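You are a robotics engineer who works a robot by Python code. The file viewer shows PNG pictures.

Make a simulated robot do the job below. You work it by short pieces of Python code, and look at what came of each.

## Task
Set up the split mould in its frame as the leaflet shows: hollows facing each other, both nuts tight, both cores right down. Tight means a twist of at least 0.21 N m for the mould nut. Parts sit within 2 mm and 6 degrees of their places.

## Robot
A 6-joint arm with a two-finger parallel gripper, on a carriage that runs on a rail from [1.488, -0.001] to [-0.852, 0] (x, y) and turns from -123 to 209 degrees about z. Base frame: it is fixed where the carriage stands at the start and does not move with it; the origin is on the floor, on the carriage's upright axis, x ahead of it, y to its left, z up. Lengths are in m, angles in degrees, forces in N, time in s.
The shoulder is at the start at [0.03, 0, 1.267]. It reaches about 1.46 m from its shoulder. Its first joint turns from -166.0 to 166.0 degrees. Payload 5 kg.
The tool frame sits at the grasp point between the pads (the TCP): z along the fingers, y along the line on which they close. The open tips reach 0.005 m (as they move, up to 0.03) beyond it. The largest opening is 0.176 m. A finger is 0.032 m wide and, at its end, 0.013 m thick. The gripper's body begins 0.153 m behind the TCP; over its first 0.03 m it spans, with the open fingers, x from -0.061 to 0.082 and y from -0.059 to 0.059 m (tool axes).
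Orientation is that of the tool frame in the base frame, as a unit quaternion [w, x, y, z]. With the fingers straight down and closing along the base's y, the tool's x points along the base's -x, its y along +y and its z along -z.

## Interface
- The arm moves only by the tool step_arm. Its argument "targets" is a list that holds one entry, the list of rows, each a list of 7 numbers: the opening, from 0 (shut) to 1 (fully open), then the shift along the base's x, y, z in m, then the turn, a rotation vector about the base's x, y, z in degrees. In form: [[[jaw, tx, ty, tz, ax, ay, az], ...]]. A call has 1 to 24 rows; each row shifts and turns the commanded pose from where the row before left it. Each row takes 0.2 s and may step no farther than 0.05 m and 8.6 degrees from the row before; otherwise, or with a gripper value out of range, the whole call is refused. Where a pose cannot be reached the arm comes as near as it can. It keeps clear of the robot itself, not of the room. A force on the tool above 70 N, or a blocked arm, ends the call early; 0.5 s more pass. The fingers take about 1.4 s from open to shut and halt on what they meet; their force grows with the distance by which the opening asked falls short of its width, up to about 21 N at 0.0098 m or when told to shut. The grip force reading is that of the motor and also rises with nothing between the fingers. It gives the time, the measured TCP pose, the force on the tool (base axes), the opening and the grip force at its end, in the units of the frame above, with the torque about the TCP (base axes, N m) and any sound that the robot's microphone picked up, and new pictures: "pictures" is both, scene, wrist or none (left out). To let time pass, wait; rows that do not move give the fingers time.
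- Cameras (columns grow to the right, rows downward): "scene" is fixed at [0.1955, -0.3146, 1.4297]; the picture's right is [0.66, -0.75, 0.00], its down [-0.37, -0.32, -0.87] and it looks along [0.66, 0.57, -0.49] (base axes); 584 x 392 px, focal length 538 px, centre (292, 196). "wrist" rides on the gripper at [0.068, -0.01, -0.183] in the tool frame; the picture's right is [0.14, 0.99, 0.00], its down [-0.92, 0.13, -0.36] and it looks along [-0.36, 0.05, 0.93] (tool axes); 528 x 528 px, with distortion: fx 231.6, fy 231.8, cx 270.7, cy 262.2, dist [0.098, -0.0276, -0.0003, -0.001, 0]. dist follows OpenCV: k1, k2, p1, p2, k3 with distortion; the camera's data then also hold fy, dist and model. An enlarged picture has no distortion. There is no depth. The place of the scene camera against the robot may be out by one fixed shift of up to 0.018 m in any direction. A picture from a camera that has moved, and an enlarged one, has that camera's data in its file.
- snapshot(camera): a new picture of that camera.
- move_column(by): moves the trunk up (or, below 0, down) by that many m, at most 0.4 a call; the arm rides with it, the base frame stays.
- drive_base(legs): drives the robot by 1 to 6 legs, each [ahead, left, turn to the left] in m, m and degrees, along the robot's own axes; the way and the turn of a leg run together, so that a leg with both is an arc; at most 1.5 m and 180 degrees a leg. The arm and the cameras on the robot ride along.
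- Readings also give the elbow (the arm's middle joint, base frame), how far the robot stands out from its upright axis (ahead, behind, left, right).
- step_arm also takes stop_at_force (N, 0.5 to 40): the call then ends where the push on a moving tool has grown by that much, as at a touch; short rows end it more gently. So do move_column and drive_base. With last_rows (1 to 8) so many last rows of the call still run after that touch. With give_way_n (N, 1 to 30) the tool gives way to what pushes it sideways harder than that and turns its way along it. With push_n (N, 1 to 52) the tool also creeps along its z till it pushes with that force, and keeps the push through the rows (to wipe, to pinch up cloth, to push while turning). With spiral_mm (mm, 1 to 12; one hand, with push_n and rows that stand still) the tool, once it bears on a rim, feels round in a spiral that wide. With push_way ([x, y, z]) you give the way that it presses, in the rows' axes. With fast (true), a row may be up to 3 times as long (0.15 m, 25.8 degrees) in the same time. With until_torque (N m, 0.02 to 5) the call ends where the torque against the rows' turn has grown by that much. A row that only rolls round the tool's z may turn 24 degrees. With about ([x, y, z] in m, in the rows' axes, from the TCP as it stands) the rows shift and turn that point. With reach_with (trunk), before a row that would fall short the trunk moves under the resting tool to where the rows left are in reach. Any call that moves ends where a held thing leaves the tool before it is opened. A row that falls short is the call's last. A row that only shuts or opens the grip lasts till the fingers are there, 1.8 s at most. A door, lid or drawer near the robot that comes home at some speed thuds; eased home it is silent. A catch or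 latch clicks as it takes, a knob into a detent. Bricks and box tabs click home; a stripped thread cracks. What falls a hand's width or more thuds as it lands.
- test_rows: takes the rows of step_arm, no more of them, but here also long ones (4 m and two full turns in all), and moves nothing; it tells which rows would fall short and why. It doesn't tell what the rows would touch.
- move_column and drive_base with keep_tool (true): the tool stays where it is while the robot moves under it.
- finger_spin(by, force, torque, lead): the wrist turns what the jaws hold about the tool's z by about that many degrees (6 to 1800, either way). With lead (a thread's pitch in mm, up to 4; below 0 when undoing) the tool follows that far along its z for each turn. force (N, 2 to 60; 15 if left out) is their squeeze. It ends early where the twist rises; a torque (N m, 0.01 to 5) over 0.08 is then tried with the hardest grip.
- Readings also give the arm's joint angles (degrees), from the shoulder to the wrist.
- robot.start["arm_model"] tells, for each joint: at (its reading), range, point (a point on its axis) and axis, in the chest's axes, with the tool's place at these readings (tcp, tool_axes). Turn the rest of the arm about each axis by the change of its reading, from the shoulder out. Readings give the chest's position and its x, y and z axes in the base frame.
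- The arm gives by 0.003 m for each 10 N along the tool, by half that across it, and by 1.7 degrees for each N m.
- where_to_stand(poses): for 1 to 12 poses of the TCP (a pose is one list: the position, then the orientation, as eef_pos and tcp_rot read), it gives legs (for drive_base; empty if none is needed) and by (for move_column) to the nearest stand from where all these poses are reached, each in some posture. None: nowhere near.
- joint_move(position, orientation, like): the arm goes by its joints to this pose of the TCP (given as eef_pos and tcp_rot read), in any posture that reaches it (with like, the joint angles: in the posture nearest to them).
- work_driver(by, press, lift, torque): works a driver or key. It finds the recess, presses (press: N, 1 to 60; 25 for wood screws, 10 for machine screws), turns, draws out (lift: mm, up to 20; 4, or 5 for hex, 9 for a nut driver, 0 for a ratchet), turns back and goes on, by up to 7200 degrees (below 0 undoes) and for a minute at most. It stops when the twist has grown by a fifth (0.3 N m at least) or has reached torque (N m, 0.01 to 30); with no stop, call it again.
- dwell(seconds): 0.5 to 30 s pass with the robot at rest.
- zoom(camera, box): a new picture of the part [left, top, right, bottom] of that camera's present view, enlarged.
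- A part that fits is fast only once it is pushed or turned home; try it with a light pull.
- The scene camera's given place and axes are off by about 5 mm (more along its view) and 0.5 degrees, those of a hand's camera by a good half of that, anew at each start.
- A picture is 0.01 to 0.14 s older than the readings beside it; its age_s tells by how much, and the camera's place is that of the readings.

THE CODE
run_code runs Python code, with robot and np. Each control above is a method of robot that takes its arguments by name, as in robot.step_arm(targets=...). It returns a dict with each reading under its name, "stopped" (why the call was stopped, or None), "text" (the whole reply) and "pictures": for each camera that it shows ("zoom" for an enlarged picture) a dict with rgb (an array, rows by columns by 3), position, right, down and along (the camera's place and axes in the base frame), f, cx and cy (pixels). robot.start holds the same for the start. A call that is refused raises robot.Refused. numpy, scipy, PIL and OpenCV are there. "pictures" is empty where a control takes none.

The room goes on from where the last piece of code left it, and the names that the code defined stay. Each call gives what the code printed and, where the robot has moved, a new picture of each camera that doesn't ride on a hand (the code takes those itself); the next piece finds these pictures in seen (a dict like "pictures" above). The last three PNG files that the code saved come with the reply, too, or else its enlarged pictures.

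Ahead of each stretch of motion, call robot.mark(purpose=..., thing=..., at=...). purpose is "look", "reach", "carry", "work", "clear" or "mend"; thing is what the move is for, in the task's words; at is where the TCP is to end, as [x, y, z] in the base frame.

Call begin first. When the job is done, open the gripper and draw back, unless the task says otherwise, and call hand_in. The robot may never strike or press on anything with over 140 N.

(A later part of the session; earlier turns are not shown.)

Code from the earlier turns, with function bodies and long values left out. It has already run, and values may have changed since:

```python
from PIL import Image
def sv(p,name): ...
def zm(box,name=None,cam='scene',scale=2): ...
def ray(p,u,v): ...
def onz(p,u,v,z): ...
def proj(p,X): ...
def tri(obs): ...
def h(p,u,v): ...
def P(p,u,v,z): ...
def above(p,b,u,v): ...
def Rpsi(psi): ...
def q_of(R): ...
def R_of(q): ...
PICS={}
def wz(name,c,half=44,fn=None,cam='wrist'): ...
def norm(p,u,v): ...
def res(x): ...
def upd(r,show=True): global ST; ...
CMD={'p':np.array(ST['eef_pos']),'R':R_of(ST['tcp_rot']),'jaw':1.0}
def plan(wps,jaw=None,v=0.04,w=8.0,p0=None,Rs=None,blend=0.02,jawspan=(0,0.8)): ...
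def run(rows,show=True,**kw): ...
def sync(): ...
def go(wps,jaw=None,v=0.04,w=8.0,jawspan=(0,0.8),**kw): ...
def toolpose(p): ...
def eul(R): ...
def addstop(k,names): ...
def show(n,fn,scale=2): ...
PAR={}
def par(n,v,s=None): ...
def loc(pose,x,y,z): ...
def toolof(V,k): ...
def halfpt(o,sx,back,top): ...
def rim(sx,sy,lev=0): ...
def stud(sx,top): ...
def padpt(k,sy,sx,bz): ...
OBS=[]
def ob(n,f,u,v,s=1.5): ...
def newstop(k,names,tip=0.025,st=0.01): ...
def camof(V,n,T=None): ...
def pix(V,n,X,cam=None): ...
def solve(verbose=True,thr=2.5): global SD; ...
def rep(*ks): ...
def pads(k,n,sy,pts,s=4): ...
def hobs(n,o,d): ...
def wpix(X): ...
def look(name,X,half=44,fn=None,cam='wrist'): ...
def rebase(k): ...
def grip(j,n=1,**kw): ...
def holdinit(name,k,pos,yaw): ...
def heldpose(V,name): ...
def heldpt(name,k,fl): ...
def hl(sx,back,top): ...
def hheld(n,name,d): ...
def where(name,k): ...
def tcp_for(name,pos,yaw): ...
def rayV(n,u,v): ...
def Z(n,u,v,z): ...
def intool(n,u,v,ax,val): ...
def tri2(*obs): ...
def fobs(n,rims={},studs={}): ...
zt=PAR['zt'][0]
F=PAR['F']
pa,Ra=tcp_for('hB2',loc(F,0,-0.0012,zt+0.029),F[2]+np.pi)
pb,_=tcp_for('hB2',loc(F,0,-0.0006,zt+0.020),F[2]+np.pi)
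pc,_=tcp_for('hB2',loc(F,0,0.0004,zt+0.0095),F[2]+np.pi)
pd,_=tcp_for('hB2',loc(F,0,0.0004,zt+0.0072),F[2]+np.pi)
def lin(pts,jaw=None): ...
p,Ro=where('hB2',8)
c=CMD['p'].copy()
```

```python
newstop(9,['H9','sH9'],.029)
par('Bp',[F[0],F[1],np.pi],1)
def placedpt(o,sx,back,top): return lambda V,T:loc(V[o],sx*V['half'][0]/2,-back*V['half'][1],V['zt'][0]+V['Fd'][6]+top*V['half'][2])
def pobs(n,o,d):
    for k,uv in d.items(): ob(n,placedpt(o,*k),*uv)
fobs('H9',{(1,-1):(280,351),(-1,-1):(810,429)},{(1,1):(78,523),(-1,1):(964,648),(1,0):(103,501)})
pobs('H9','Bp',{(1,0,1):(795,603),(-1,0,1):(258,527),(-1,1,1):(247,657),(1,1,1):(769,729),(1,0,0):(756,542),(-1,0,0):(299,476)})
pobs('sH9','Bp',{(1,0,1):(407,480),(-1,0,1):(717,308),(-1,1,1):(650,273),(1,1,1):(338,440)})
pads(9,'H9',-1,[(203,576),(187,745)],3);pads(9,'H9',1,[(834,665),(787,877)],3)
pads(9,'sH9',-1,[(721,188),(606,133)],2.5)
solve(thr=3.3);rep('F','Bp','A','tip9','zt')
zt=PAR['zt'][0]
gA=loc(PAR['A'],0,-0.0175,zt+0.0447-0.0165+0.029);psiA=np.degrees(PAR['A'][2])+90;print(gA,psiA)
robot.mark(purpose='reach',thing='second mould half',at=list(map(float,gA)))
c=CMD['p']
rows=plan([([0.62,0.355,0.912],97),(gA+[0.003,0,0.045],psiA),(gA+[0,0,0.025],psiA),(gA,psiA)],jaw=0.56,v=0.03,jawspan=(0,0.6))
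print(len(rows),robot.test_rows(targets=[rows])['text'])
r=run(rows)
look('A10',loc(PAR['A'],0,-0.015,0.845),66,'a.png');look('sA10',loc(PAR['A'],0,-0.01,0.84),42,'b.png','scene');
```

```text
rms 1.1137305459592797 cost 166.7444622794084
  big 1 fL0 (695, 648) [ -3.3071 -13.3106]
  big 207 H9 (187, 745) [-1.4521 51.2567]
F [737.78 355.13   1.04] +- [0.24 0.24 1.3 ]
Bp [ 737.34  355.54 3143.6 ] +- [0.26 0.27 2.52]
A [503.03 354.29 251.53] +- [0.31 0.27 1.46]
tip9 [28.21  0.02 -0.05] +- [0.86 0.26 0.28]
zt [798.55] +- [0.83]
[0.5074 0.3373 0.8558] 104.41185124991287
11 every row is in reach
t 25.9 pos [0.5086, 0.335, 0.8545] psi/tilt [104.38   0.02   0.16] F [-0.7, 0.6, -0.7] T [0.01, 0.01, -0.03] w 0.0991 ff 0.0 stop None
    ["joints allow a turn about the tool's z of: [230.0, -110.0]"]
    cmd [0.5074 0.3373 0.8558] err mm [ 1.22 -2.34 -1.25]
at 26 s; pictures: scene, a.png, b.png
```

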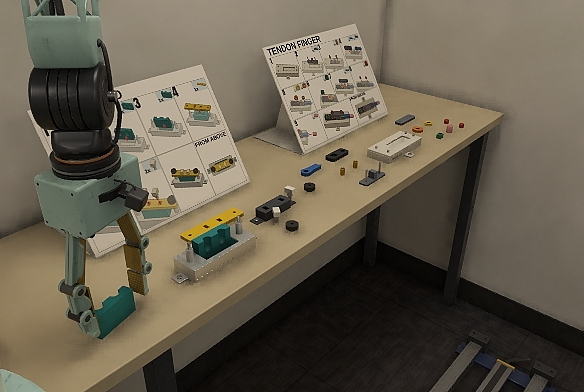

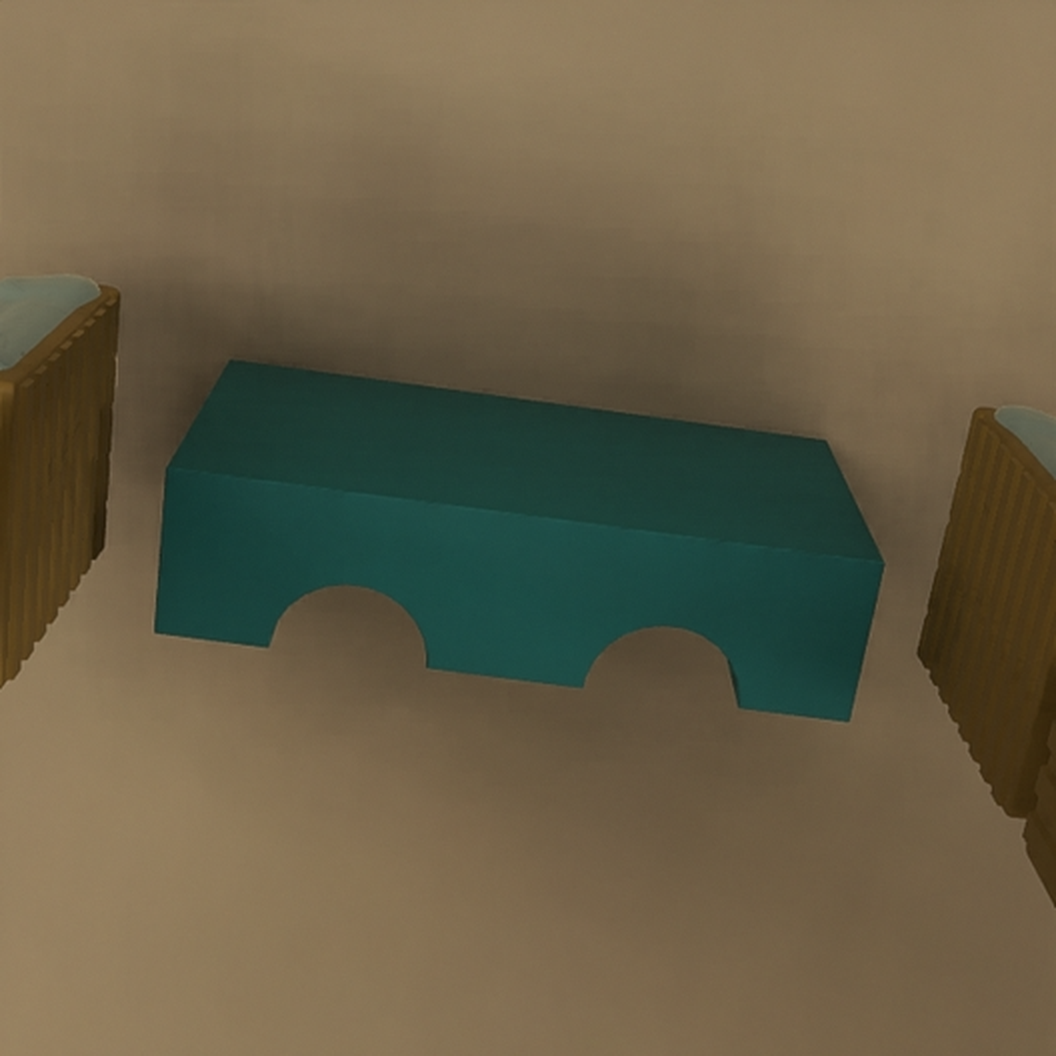

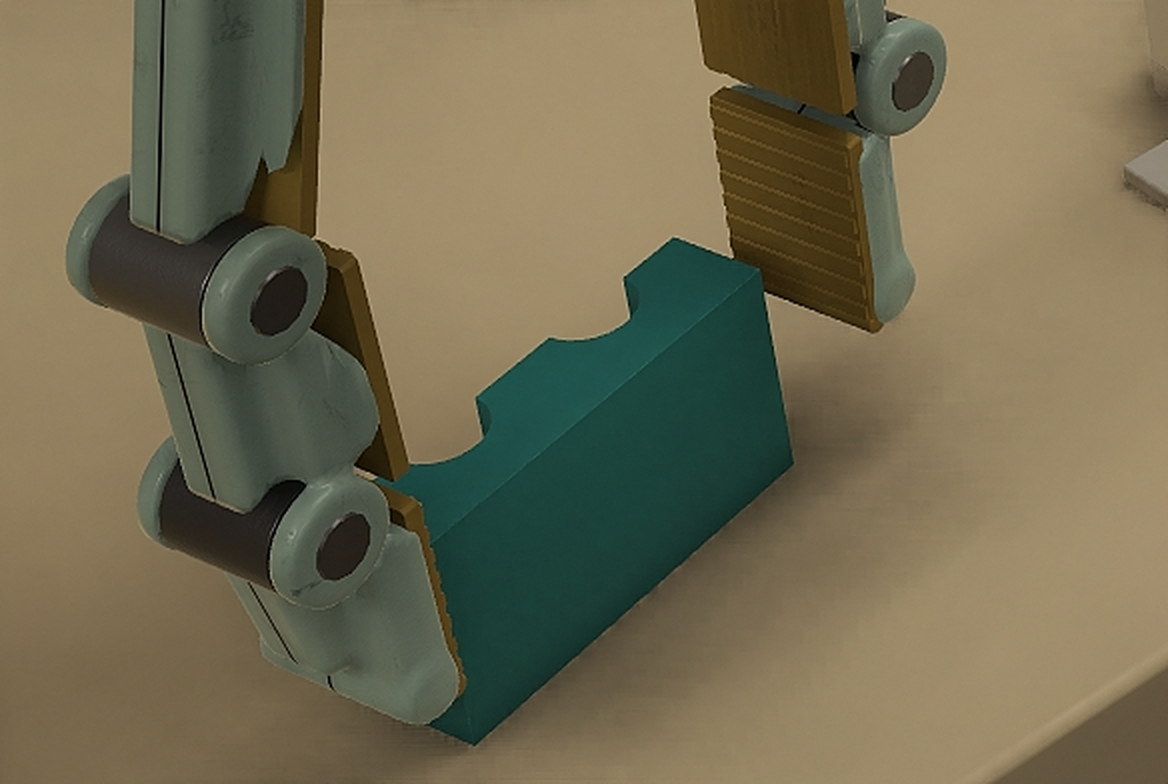

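```python
OBS.pop(207)
newstop(10,['A10','sA10'],.027)
hobs('A10','A',{(1,0,1):(155,633),(-1,0,1):(850,722),(-1,1,1):(885,564),(1,1,1):(167,467),(-1,1,0):(827,440),(1,1,0):(231,360)})
pads(10,'A10',-1,[(120,291),(104,553)],3);pads(10,'A10',1,[(975,410),(917,655)],3)
pads(10,'sA10',-1,[(876,333),None,(850,146),(709,96)],2.5)
solve(thr=3.4);t,R=toolof(PAR,10)
gA=loc(PAR['A'],0,-0.0172,PAR['zt'][0]+0.0447-0.0168+0.029)
print(t,eul(R),(t-gA)*1000)
d=np.clip(gA-t,-.003,.003)
r=run([[0.5]+list(map(float,d))+[0,0,0],[0.3,0,0,0,0,0,0]])
wz('A11',(270,255),66,'a.png');look('sA11',loc(PAR['A'],0,-0.01,0.84),42,'b.png','scene');
```

```text
rms 0.7528938716482176 cost 149.95396002694187
[0.5074 0.3354 0.8544] [104.2868   0.0265   0.1834] [ 0.1195 -2.1704 -1.1278]
t 27.0 pos [0.5072, 0.3398, 0.8571] psi/tilt [104.54   0.32  -0.04] F [1.2, 0.2, 1.0] T [0.03, -0.01, 0.02] w 0.0799 ff 20.7 stop None
    ["joints allow a turn about the tool's z of: [230.0, -110.0]"]
    cmd [0.5073 0.3395 0.8569] err mm [-0.07  0.29  0.22]
at 27 s; pictures: scene, a.png, b.png
```

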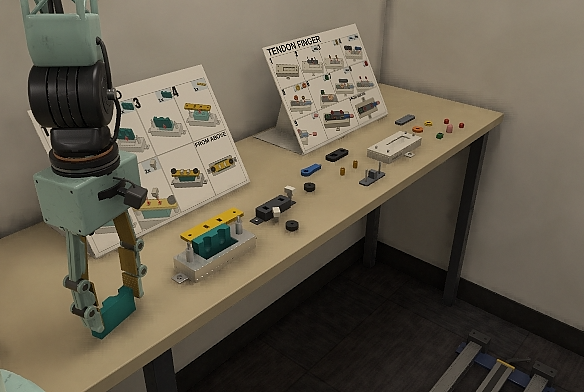

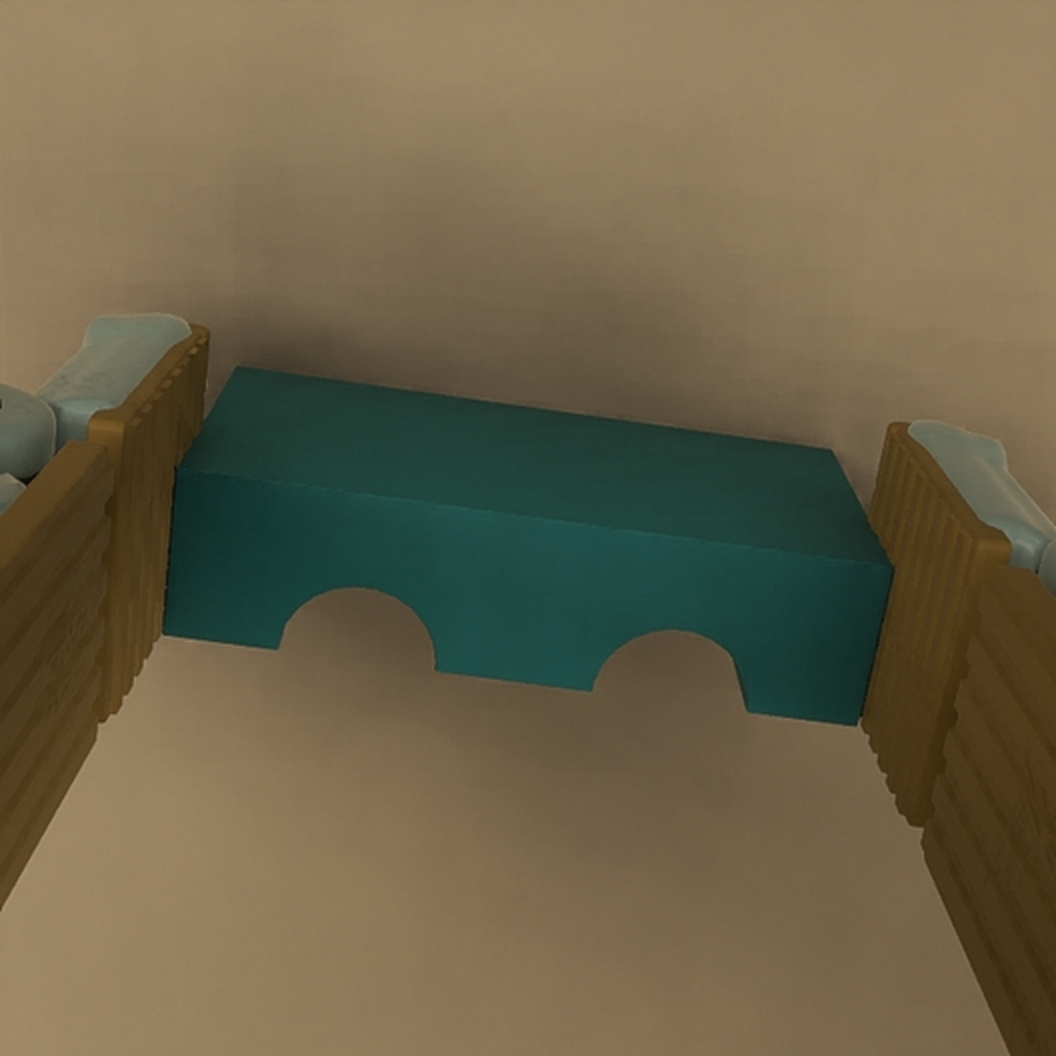

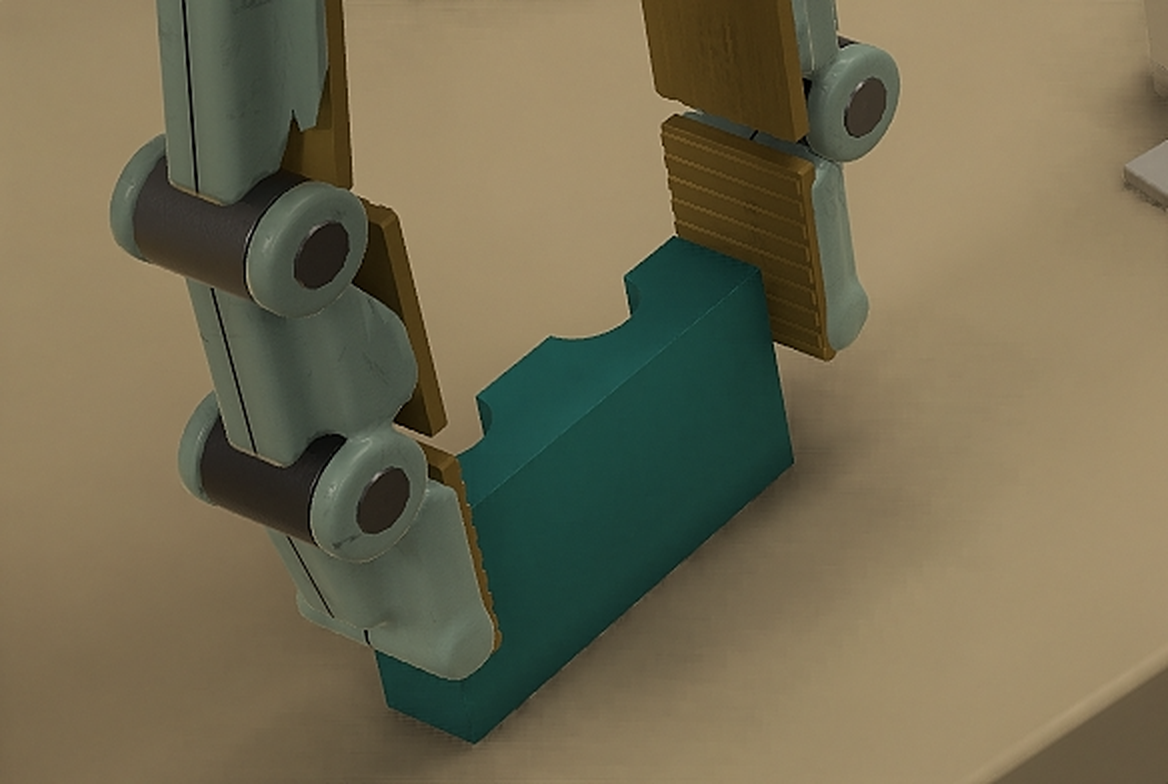

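```python
newstop(11,['A11','sA11'],.029)
holdinit('hA',11,[PAR['A'][0],PAR['A'][1],0.7986],PAR['A'][2])
hheld('A11','hA',{(1,0,1):(163,635),(-1,0,1):(858,726),(-1,1,1):(893,567),(1,1,1):(177,468),(-1,1,0):(833,450),(1,1,0):(238,366)})
hheld('sA11','hA',{(1,0,1):(675,235),(1,1,1):(761,268),(-1,1,0):(475,745),(1,1,0):(795,461),(-1,0,0):(387,705)})
pads(11,'A11',-1,[(210,330),None,(126,420),(107,721)],3.5);pads(11,'A11',1,[(889,425),None,(977,539),(906,824)],3.5)
pads(11,'sA11',-1,[(827,362),None,(799,174),(660,123)],2.5)
solve(thr=3.4);rep('hA','tip11','pad','Bp','F','Fd','half');where('hA',11);
```

```text
rms 0.7521096779911952 cost 164.06701427886418
hA [ -2.48   0.39   1.14 -16.11  -0.08  57.06] +- [3.5  3.67 2.41 0.19 0.17 0.81]
tip11 [29.55 -0.21  0.22] +- [0.78 0.24 0.26]
pad [15.79 41.82  0.57] +- [0.06 0.2  0.15]
Bp [ 737.23  355.5  3143.2 ] +- [0.25 0.26 2.47]
F [737.67 355.09   0.6 ] +- [0.23 0.22 1.19]
Fd [41.78 21.87 27.55 62.01 52.56 67.84  7.99  1.51] +- [0.08 0.07 0.25 0.1  0.25 0.25 0.26 0.08]
half [79.85 19.83 44.74] +- [0.1  0.05 0.11]
tool [0.5074 0.3392 0.8558] [104.5395   0.2644  -0.0336] | obj [503.18 354.79 798.73] yaw 14.33 up [0.07 0.05]
at 27 s; pictures: none, as the robot has not moved
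```

```python
zt=PAR['zt'][0];F=PAR['F']
pe,Re=tcp_for('hA',loc(F,0,-0.0002,zt+0.008),F[2])
p1,R1=tcp_for('hA',loc(F,0,-0.0022,zt+0.034),F[2]);print(pe,p1,eul(R1))
robot.mark(purpose='carry',thing='second mould half',at=list(map(float,pe)))
c=CMD['p'].copy()
rows=[[0.3,0,0,.002,0,0,0],[0.3,0,0,.005,0,0,0]]+plan([(c+[0.015,-0.003,0.035],102),([0.59,0.320,p1[2]+0.012],R1),([p1[0],0.320,p1[2]+0.012],R1),(p1+[0,0,0.006],R1),(p1,R1)],v=0.02,w=6,p0=c+[0,0,.007])
print(len(rows),robot.test_rows(targets=[rows])['text'])
r=run(rows)
look('H12',loc(F,0,0,0.84),76,'a.png');look('sH12',loc(F,0,0,0.85),40,'b.png','scene');
```

```text
[0.7378 0.3387 0.8638] [0.7378 0.3367 0.8898] [90.2441  0.1795  0.0627]
18 would fall short: row 8, 9 (row 8: the arm can't take that pose from this posture; short by 0.005 m and 1.0 degrees; another posture of the arm reaches the last pose; with reach_with the robot looks for a place from which the rows are in reach)
t 29.2 pos [0.584, 0.3205, 0.8987] psi/tilt [92.27 -0.16  0.17] F [-0.1, -0.9, -0.6] T [-0.02, 0.02, 0.02] w 0.0799 ff 20.9 stop None
    ["out of reach, approached as far as the arm can: row 8 (row 8: the arm can't take that pose from this posture; short by 0.004 m and 1.0 degrees)", "joints allow a turn about the tool's z of: [240.0, -280.0]"]
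    cmd [0.7378 0.3367 0.8898] err mm [-153.84  -16.22    8.89]
at 29 s; pictures: scene, a.png, b.png
```

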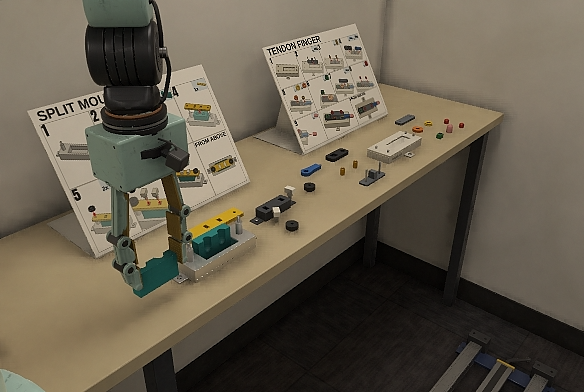

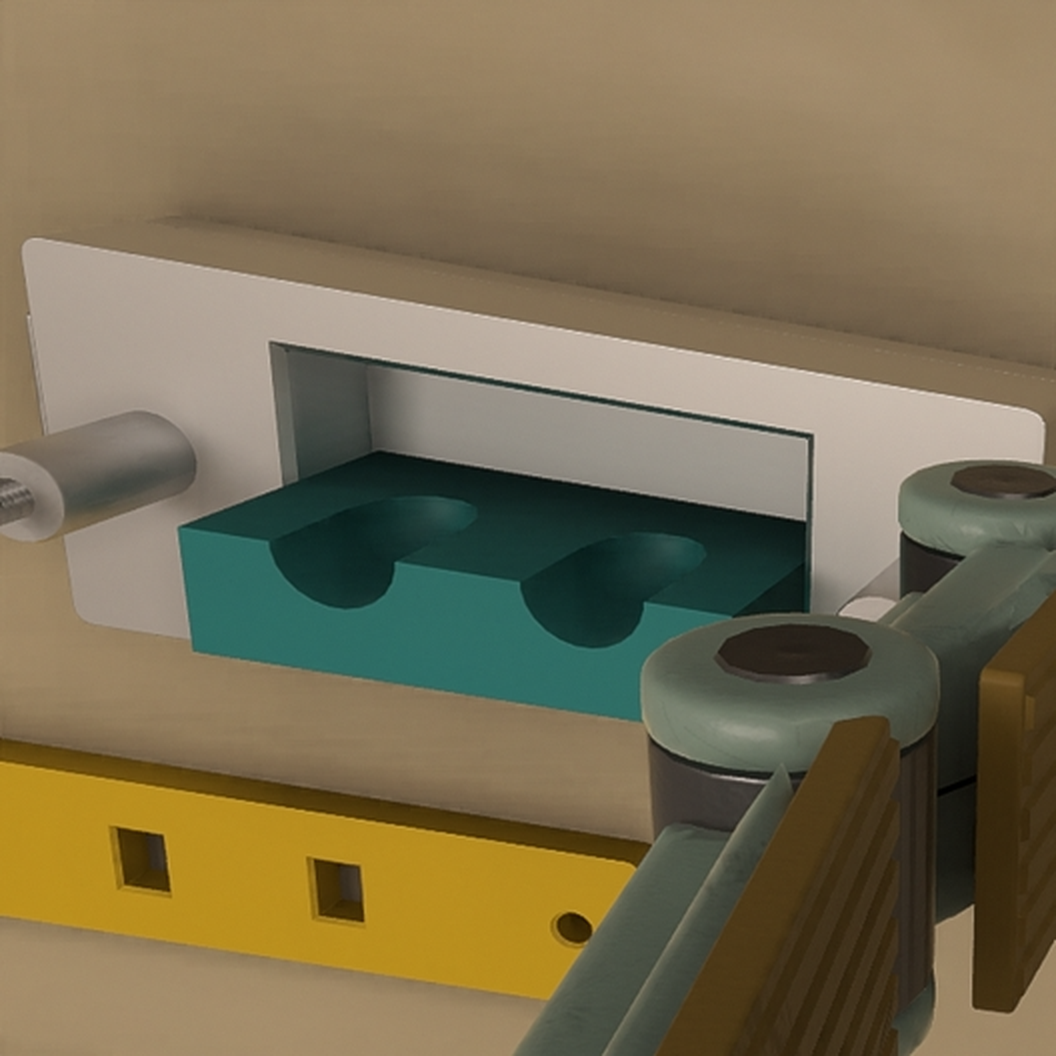

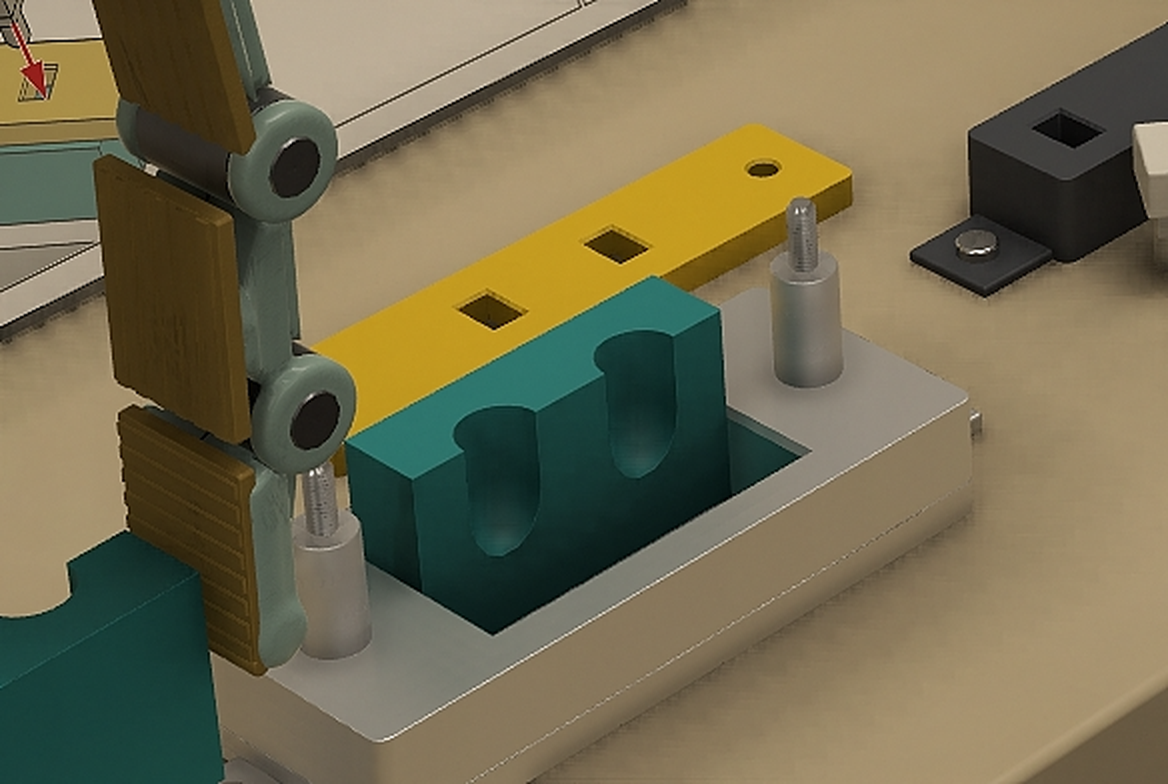

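```python
print(r['text'])
sync()
c=CMD['p'].copy()
for v in (0.02,0.012):
    rows=plan([([0.62,0.320,p1[2]+0.012],R1),([p1[0],0.320,p1[2]+0.012],R1),(p1+[0,0,0.006],R1),(p1,R1)],v=v,w=6)
    print(len(rows),robot.test_rows(targets=[rows])['text'])
wz('A12',(270,255),66,'a.png');
```

```text
t: 29.2
eef_pos: [0.584, 0.3205, 0.8987]
tcp_rot: [-0.002, 0.721, -0.693, 0.0]
wrist_force: [-0.1, -0.9, -0.6]
wrist_torque: [-0.02, 0.02, 0.02]
gripper_width: 0.0799
finger_force: 20.9
joint angles: [-37.6, 44.0, 0.0, 136.5, -8.7, -0.7, -45.8]
elbow: [0.5522, 0.2943, 1.704]
out of reach, approached as far as the arm can: row 8 (row 8: the arm can't take that pose from this posture; short by 0.004 m and 1.0 degrees)
joints allow a turn about the tool's z of: [240.0, -280.0]
trunk travel left (down, up): [-0.234, 0.116]
robot x, y, heading: [0.1373, 0.0031, -0.0]
stands out: [1.581, 1.219, 0.399, 0.247]
chest position: [0.1375, 0.0005, 1.2671]
chest axes: [[1.0, 0.0001, 0.0], [-0.0001, 1.0, 0.0001], [0.0, -0.0001, 1.0]]
11 every row is in reach
17 would fall short: row 2 (row 2: the arm can't take that pose from this posture; short by 0.01 m and 1.0 degrees; another posture of the arm reaches the last pose; with reach_with the robot looks for a place from which the rows are in reach)
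at 29 s; pictures: scene, a.png
```

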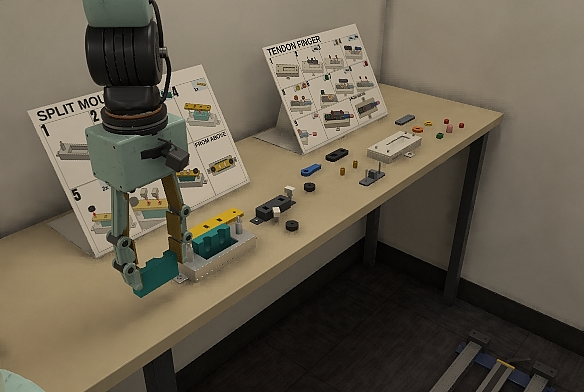

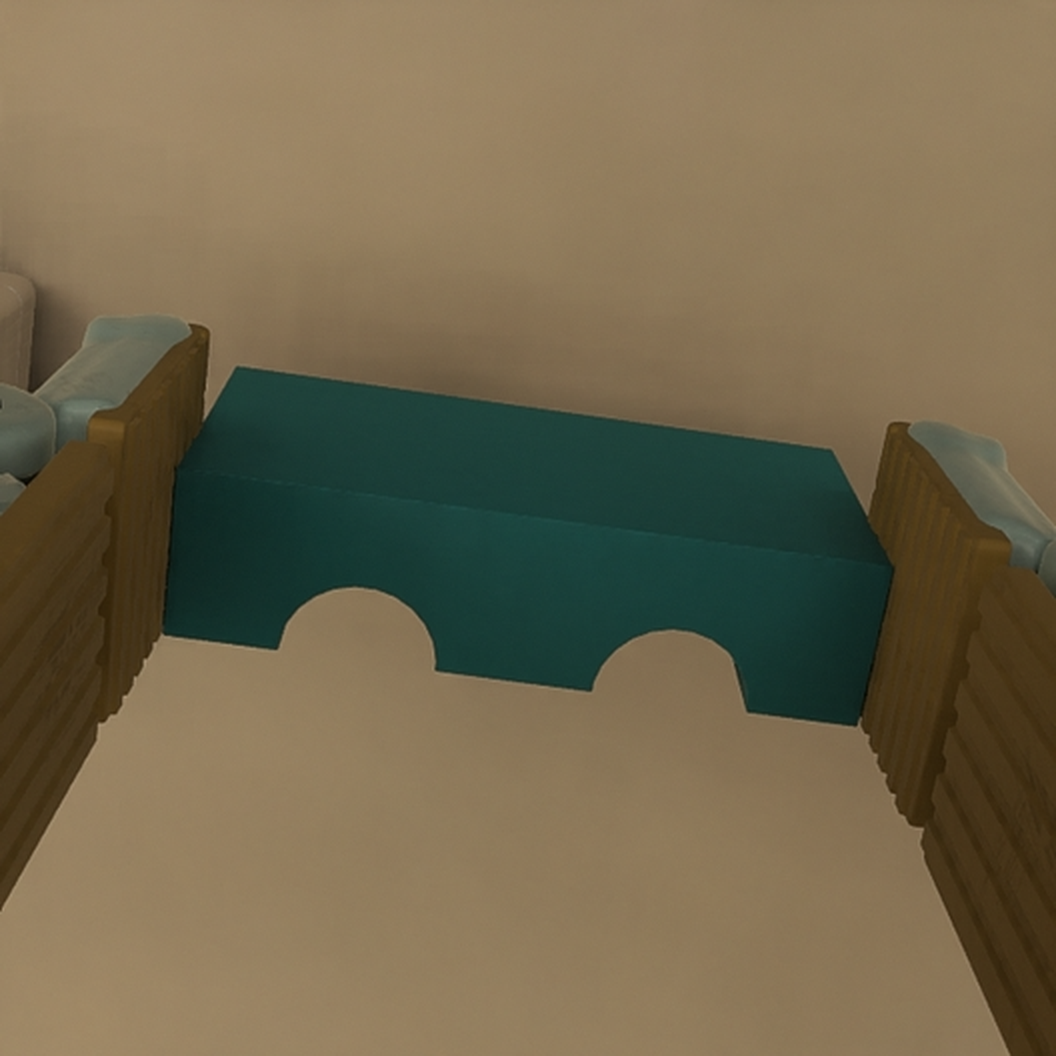

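```python
_run0=run
def run(rows,show=True,check=True,**kw):
    if check and len(rows)<=24 and any(any(abs(x)>0 for x in rw[1:]) for rw in rows):
        tx=robot.test_rows(targets=[rows])['text']
        if 'every row is in reach' not in tx: raise RuntimeError(tx)
    r=_run0(rows,show,**kw)
    if 'out of reach' in r['text']: sync()
    return r
rows=plan([([0.61,0.320,p1[2]+0.011],90.3),([0.67,0.320,p1[2]+0.011],90.25),([p1[0]-0.003,0.320,p1[2]+0.011],R1),([p1[0],0.331,p1[2]+0.004],R1)],v=0.025,w=6)
print(len(rows),robot.test_rows(targets=[rows])['text'])
r=run(rows);print(r['joint angles'])
look('H12',loc(F,0,0,0.84),76,'a.png');look('sH12',loc(F,0,0,0.85),40,'b.png','scene');
```

```text
9 every row is in reach
t 31.6 pos [0.7373, 0.3319, 0.8915] psi/tilt [90.    0.41  0.24] F [-1.1, 1.3, -0.4] T [0.01, -0.03, 0.02] w 0.0799 ff 20.9 stop None
    ["joints allow a turn about the tool's z of: [230.0, -110.0]"]
    cmd [0.7378 0.331  0.8938] err mm [-0.54  0.9  -2.31]
[-30.0, 47.4, 0.0, 119.3, 1.4, 13.5, -61.4]
at 32 s; pictures: scene, a.png, b.png
```

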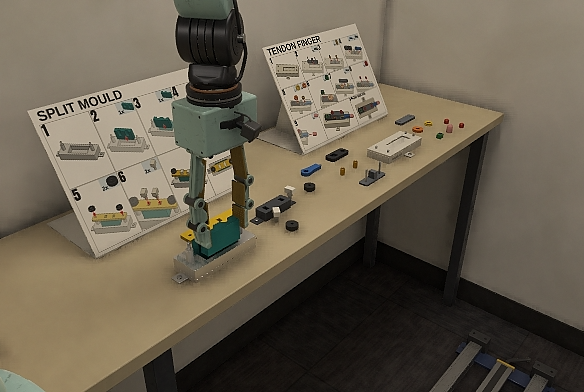

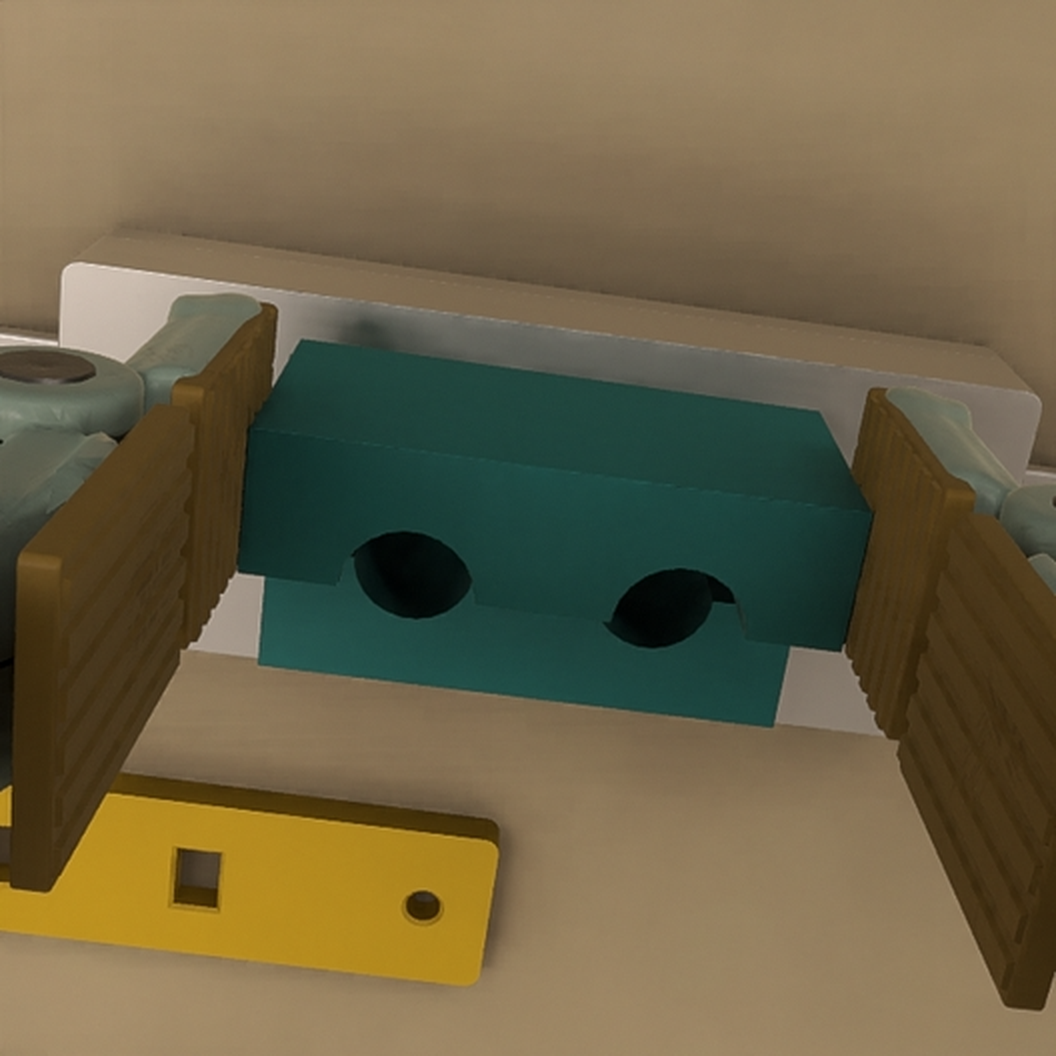

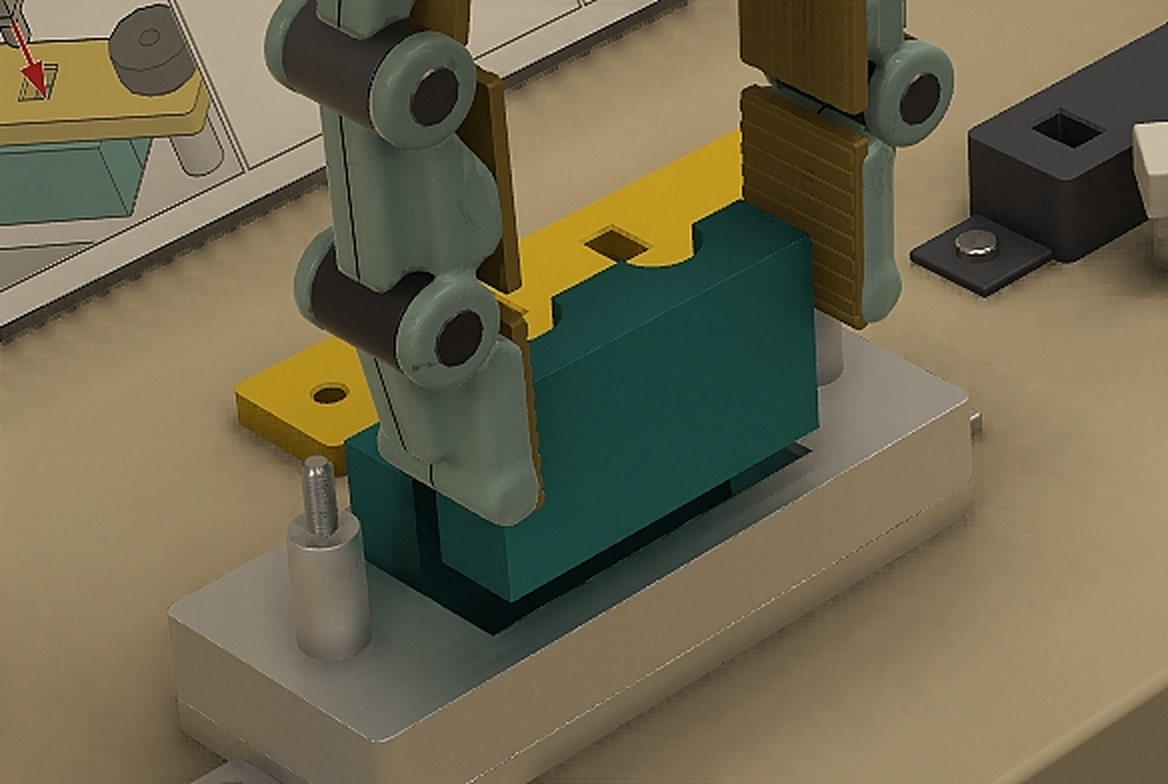

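```python
newstop(12,['H12','sH12'],.029)
hheld('H12','hA',{(1,0,1):(237,572),(-1,0,1):(841,651),(-1,1,1):(872,513),(1,1,1):(249,427),(-1,1,0):(820,411),(1,1,0):(302,339)})
hheld('sH12','hA',{(1,0,1):(741,199),(1,1,1):(810,236),(-1,1,0):(512,602),(1,1,0):(820,424),(-1,0,0):(442,561)})
pobs('H12','Bp',{(-1,1,1):(258,665),(1,1,1):(774,727)})
solve(thr=3.4);rep('hA');p,Ro=where('hA',12);print((p[:2]-PAR['F'][:2])*1000,(p[2]-PAR['zt'][0])*1000,(toolof(PAR,12)[0]-CMD['p'])*1000)
```

```text
rms 0.7453057090845489 cost 172.9890940105852
hA [ -2.27   0.36   0.75 -16.04  -0.12  56.9 ] +- [2.7  2.86 1.92 0.16 0.15 0.79]
tool [0.7372 0.3319 0.8926] [89.9596  0.3466  0.2124] | obj [736.95 348.16 835.81] yaw -0.23 up [ 0.16 -0.15]
[-0.6679 -6.962 ] 36.98687954666469 [-0.687   0.9058 -1.1638]
at 32 s; pictures: none, as the robot has not moved
```

```python
rebase(12)
zt=PAR['zt'][0];F=PAR['F']
pa,Ra=tcp_for('hA',loc(F,0,-0.0006,zt+0.030),F[2])
pb,_=tcp_for('hA',loc(F,0,-0.0004,zt+0.022),F[2])
pc,_=tcp_for('hA',loc(F,0,-0.0004,zt+0.0095),F[2])
pd,_=tcp_for('hA',loc(F,0,-0.0002,zt+0.0072),F[2])
r=run(lin([(pa,Ra,3),(pb,Ra,4),(pc,Ra,4),(pd,Ra,2)]),stop_at_force=7)
look('H13',loc(F,0,0,0.84),84,'a.png');look('sH13',loc(F,0,0,0.85),40,'b.png','scene');print(pd)
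```

```text
rebase mm [-0.69  0.91 -1.16] deg [ 0.15  0.17 -0.28]
t 33.9 pos [0.7377, 0.3386, 0.8808] psi/tilt [90.32  0.24  0.24] F [0.0, -1.1, 0.1] T [0.0, -0.1, -0.02] w 0.0799 ff 21.1 stop stopped in row 9: the force on the tool changed by as much as was asked; the commanded pose now lies on the row's line, as far along as the tool got
    ["joints allow a turn about the tool's z of: [230.0, -110.0]", "stopped in row 9: the force on the tool changed by as much as was asked; the commanded pose now lies on the row's line, as far along as the tool got"]
    cmd [0.7377 0.3386 0.8808] err mm [0. 0. 0.]
[0.7377 0.3388 0.8629]
at 34 s; pictures: scene, a.png, b.png
```

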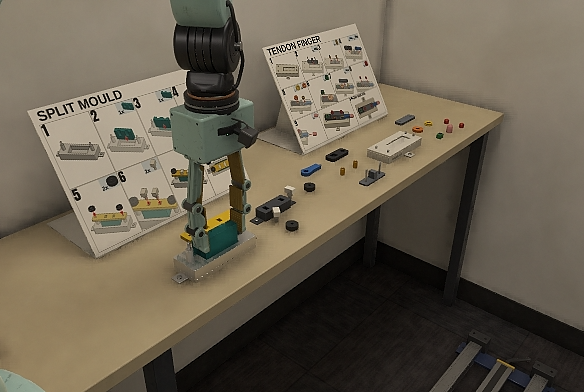

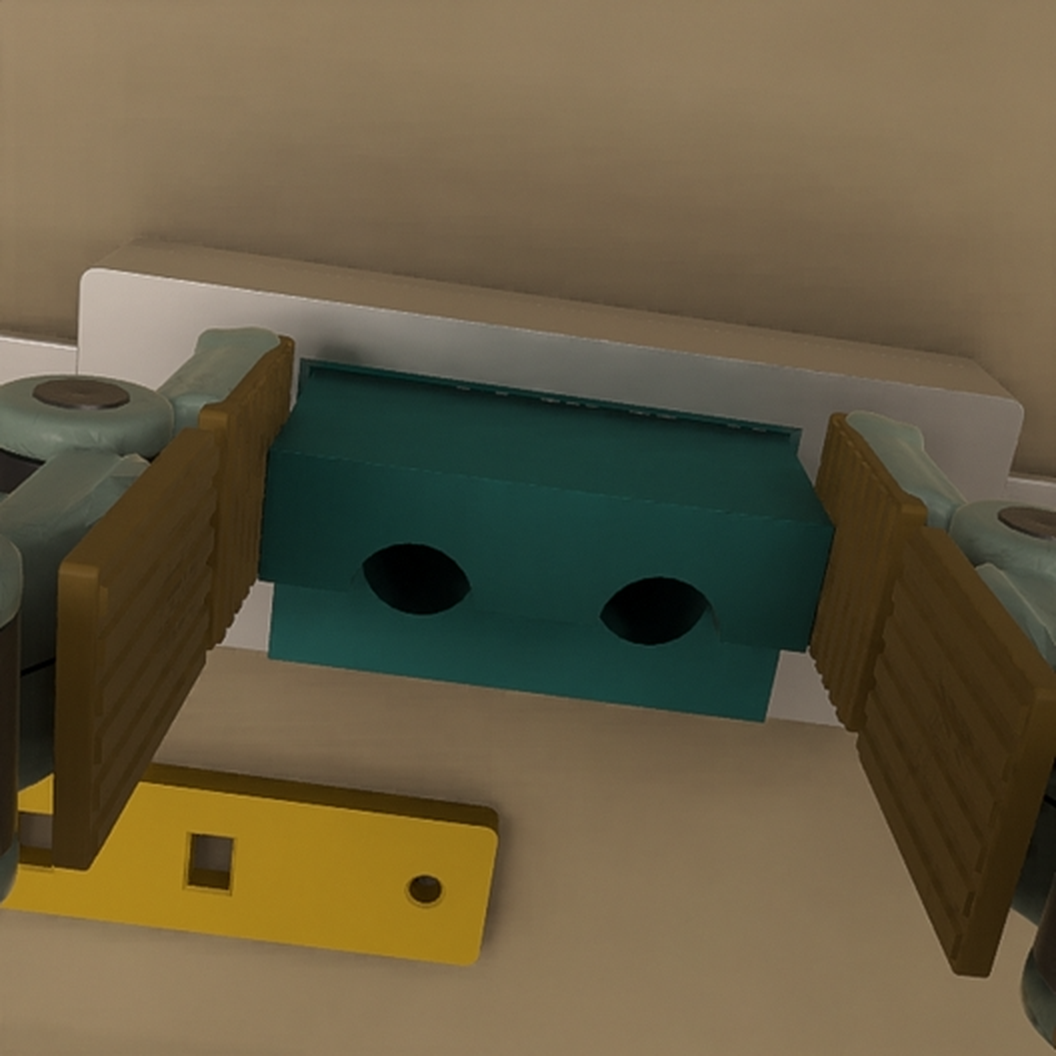

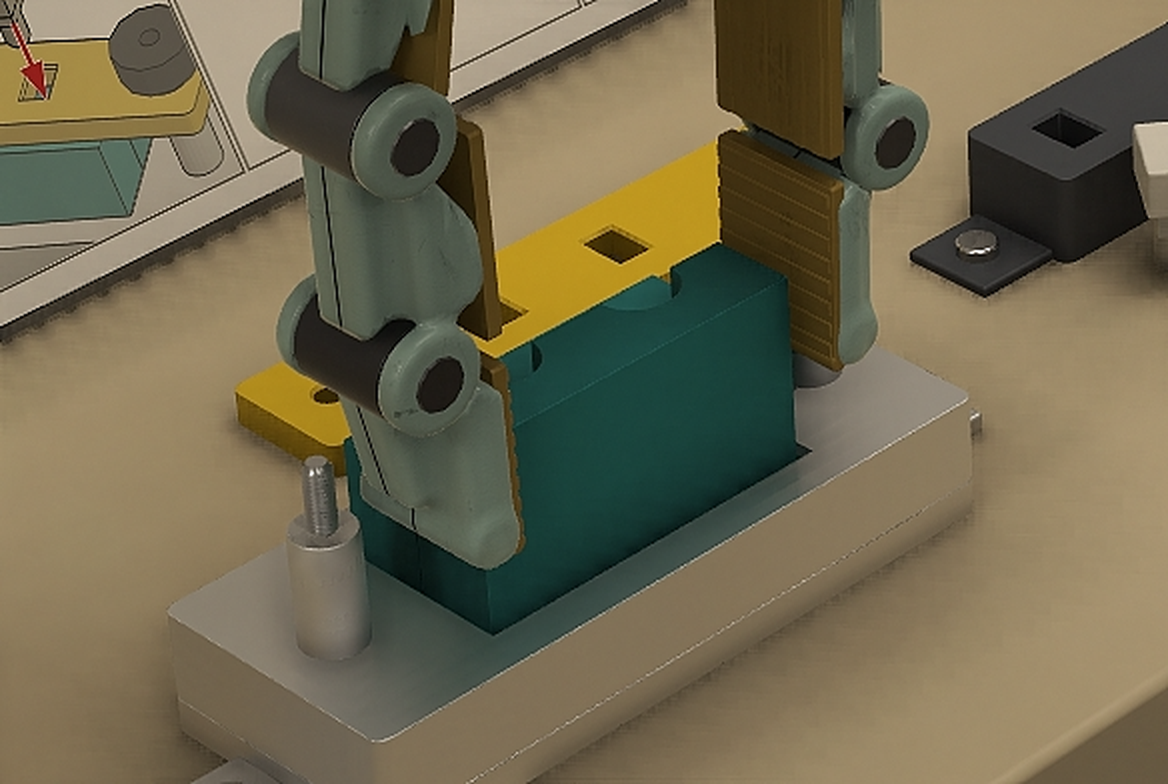

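```python
newstop(13,['H13','sH13'],.029)
hheld('H13','hA',{(1,0,1):(257,580),(-1,0,1):(806,652),(-1,1,1):(834,526),(1,1,1):(268,448)})
hheld('sH13','hA',{(1,0,1):(719,242),(1,1,1):(786,279)})
pobs('H13','Bp',{(-1,1,1):(268,659),(1,1,1):(766,722)})
fobs('H13',{(1,-1):(301,357),(-1,-1):(802,429)})
solve(thr=3.4);rep('hA');p,Ro=where('hA',13);print((p[:2]-PAR['F'][:2])*1000,(p[2]-PAR['zt'][0])*1000,(toolof(PAR,13)[0]-CMD['p'])*1000)
def bright(n,fn,g=0.55):
    a=np.asarray(PICS[n]['rgb']).astype(float)/255;a=(a/np.percentile(a,99.5)).clip(0,1)**g
    im=Image.fromarray((a*255).astype(np.uint8));im.resize((im.width*2,im.height*2),Image.LANCZOS).save(fn)
look('t1',loc(F,-0.045,0,0.845),18,None,'scene');bright('t1','a.png')
look('t2',loc(F,-0.04,-0.005,0.85),30);bright('t2','b.png')
look('t3',loc(F,0.04,-0.005,0.85),30);bright('t3','c.png')
```

```text
rms 0.7381615454584795 cost 181.49847356969232
hA [ -2.59   0.07   0.58 -16.06  -0.12  56.96] +- [2.6  2.74 1.8  0.16 0.15 0.78]
tool [0.7374 0.3392 0.8796] [90.2108  0.2596  0.2017] | obj [737.24 355.42 822.66] yaw 0.03 up [ 0.09 -0.16]
[-0.3241  0.3752] 23.771558034670015 [-0.2626  0.5578 -1.2338]
at 34 s; pictures: a.png, b.png, c.png
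```

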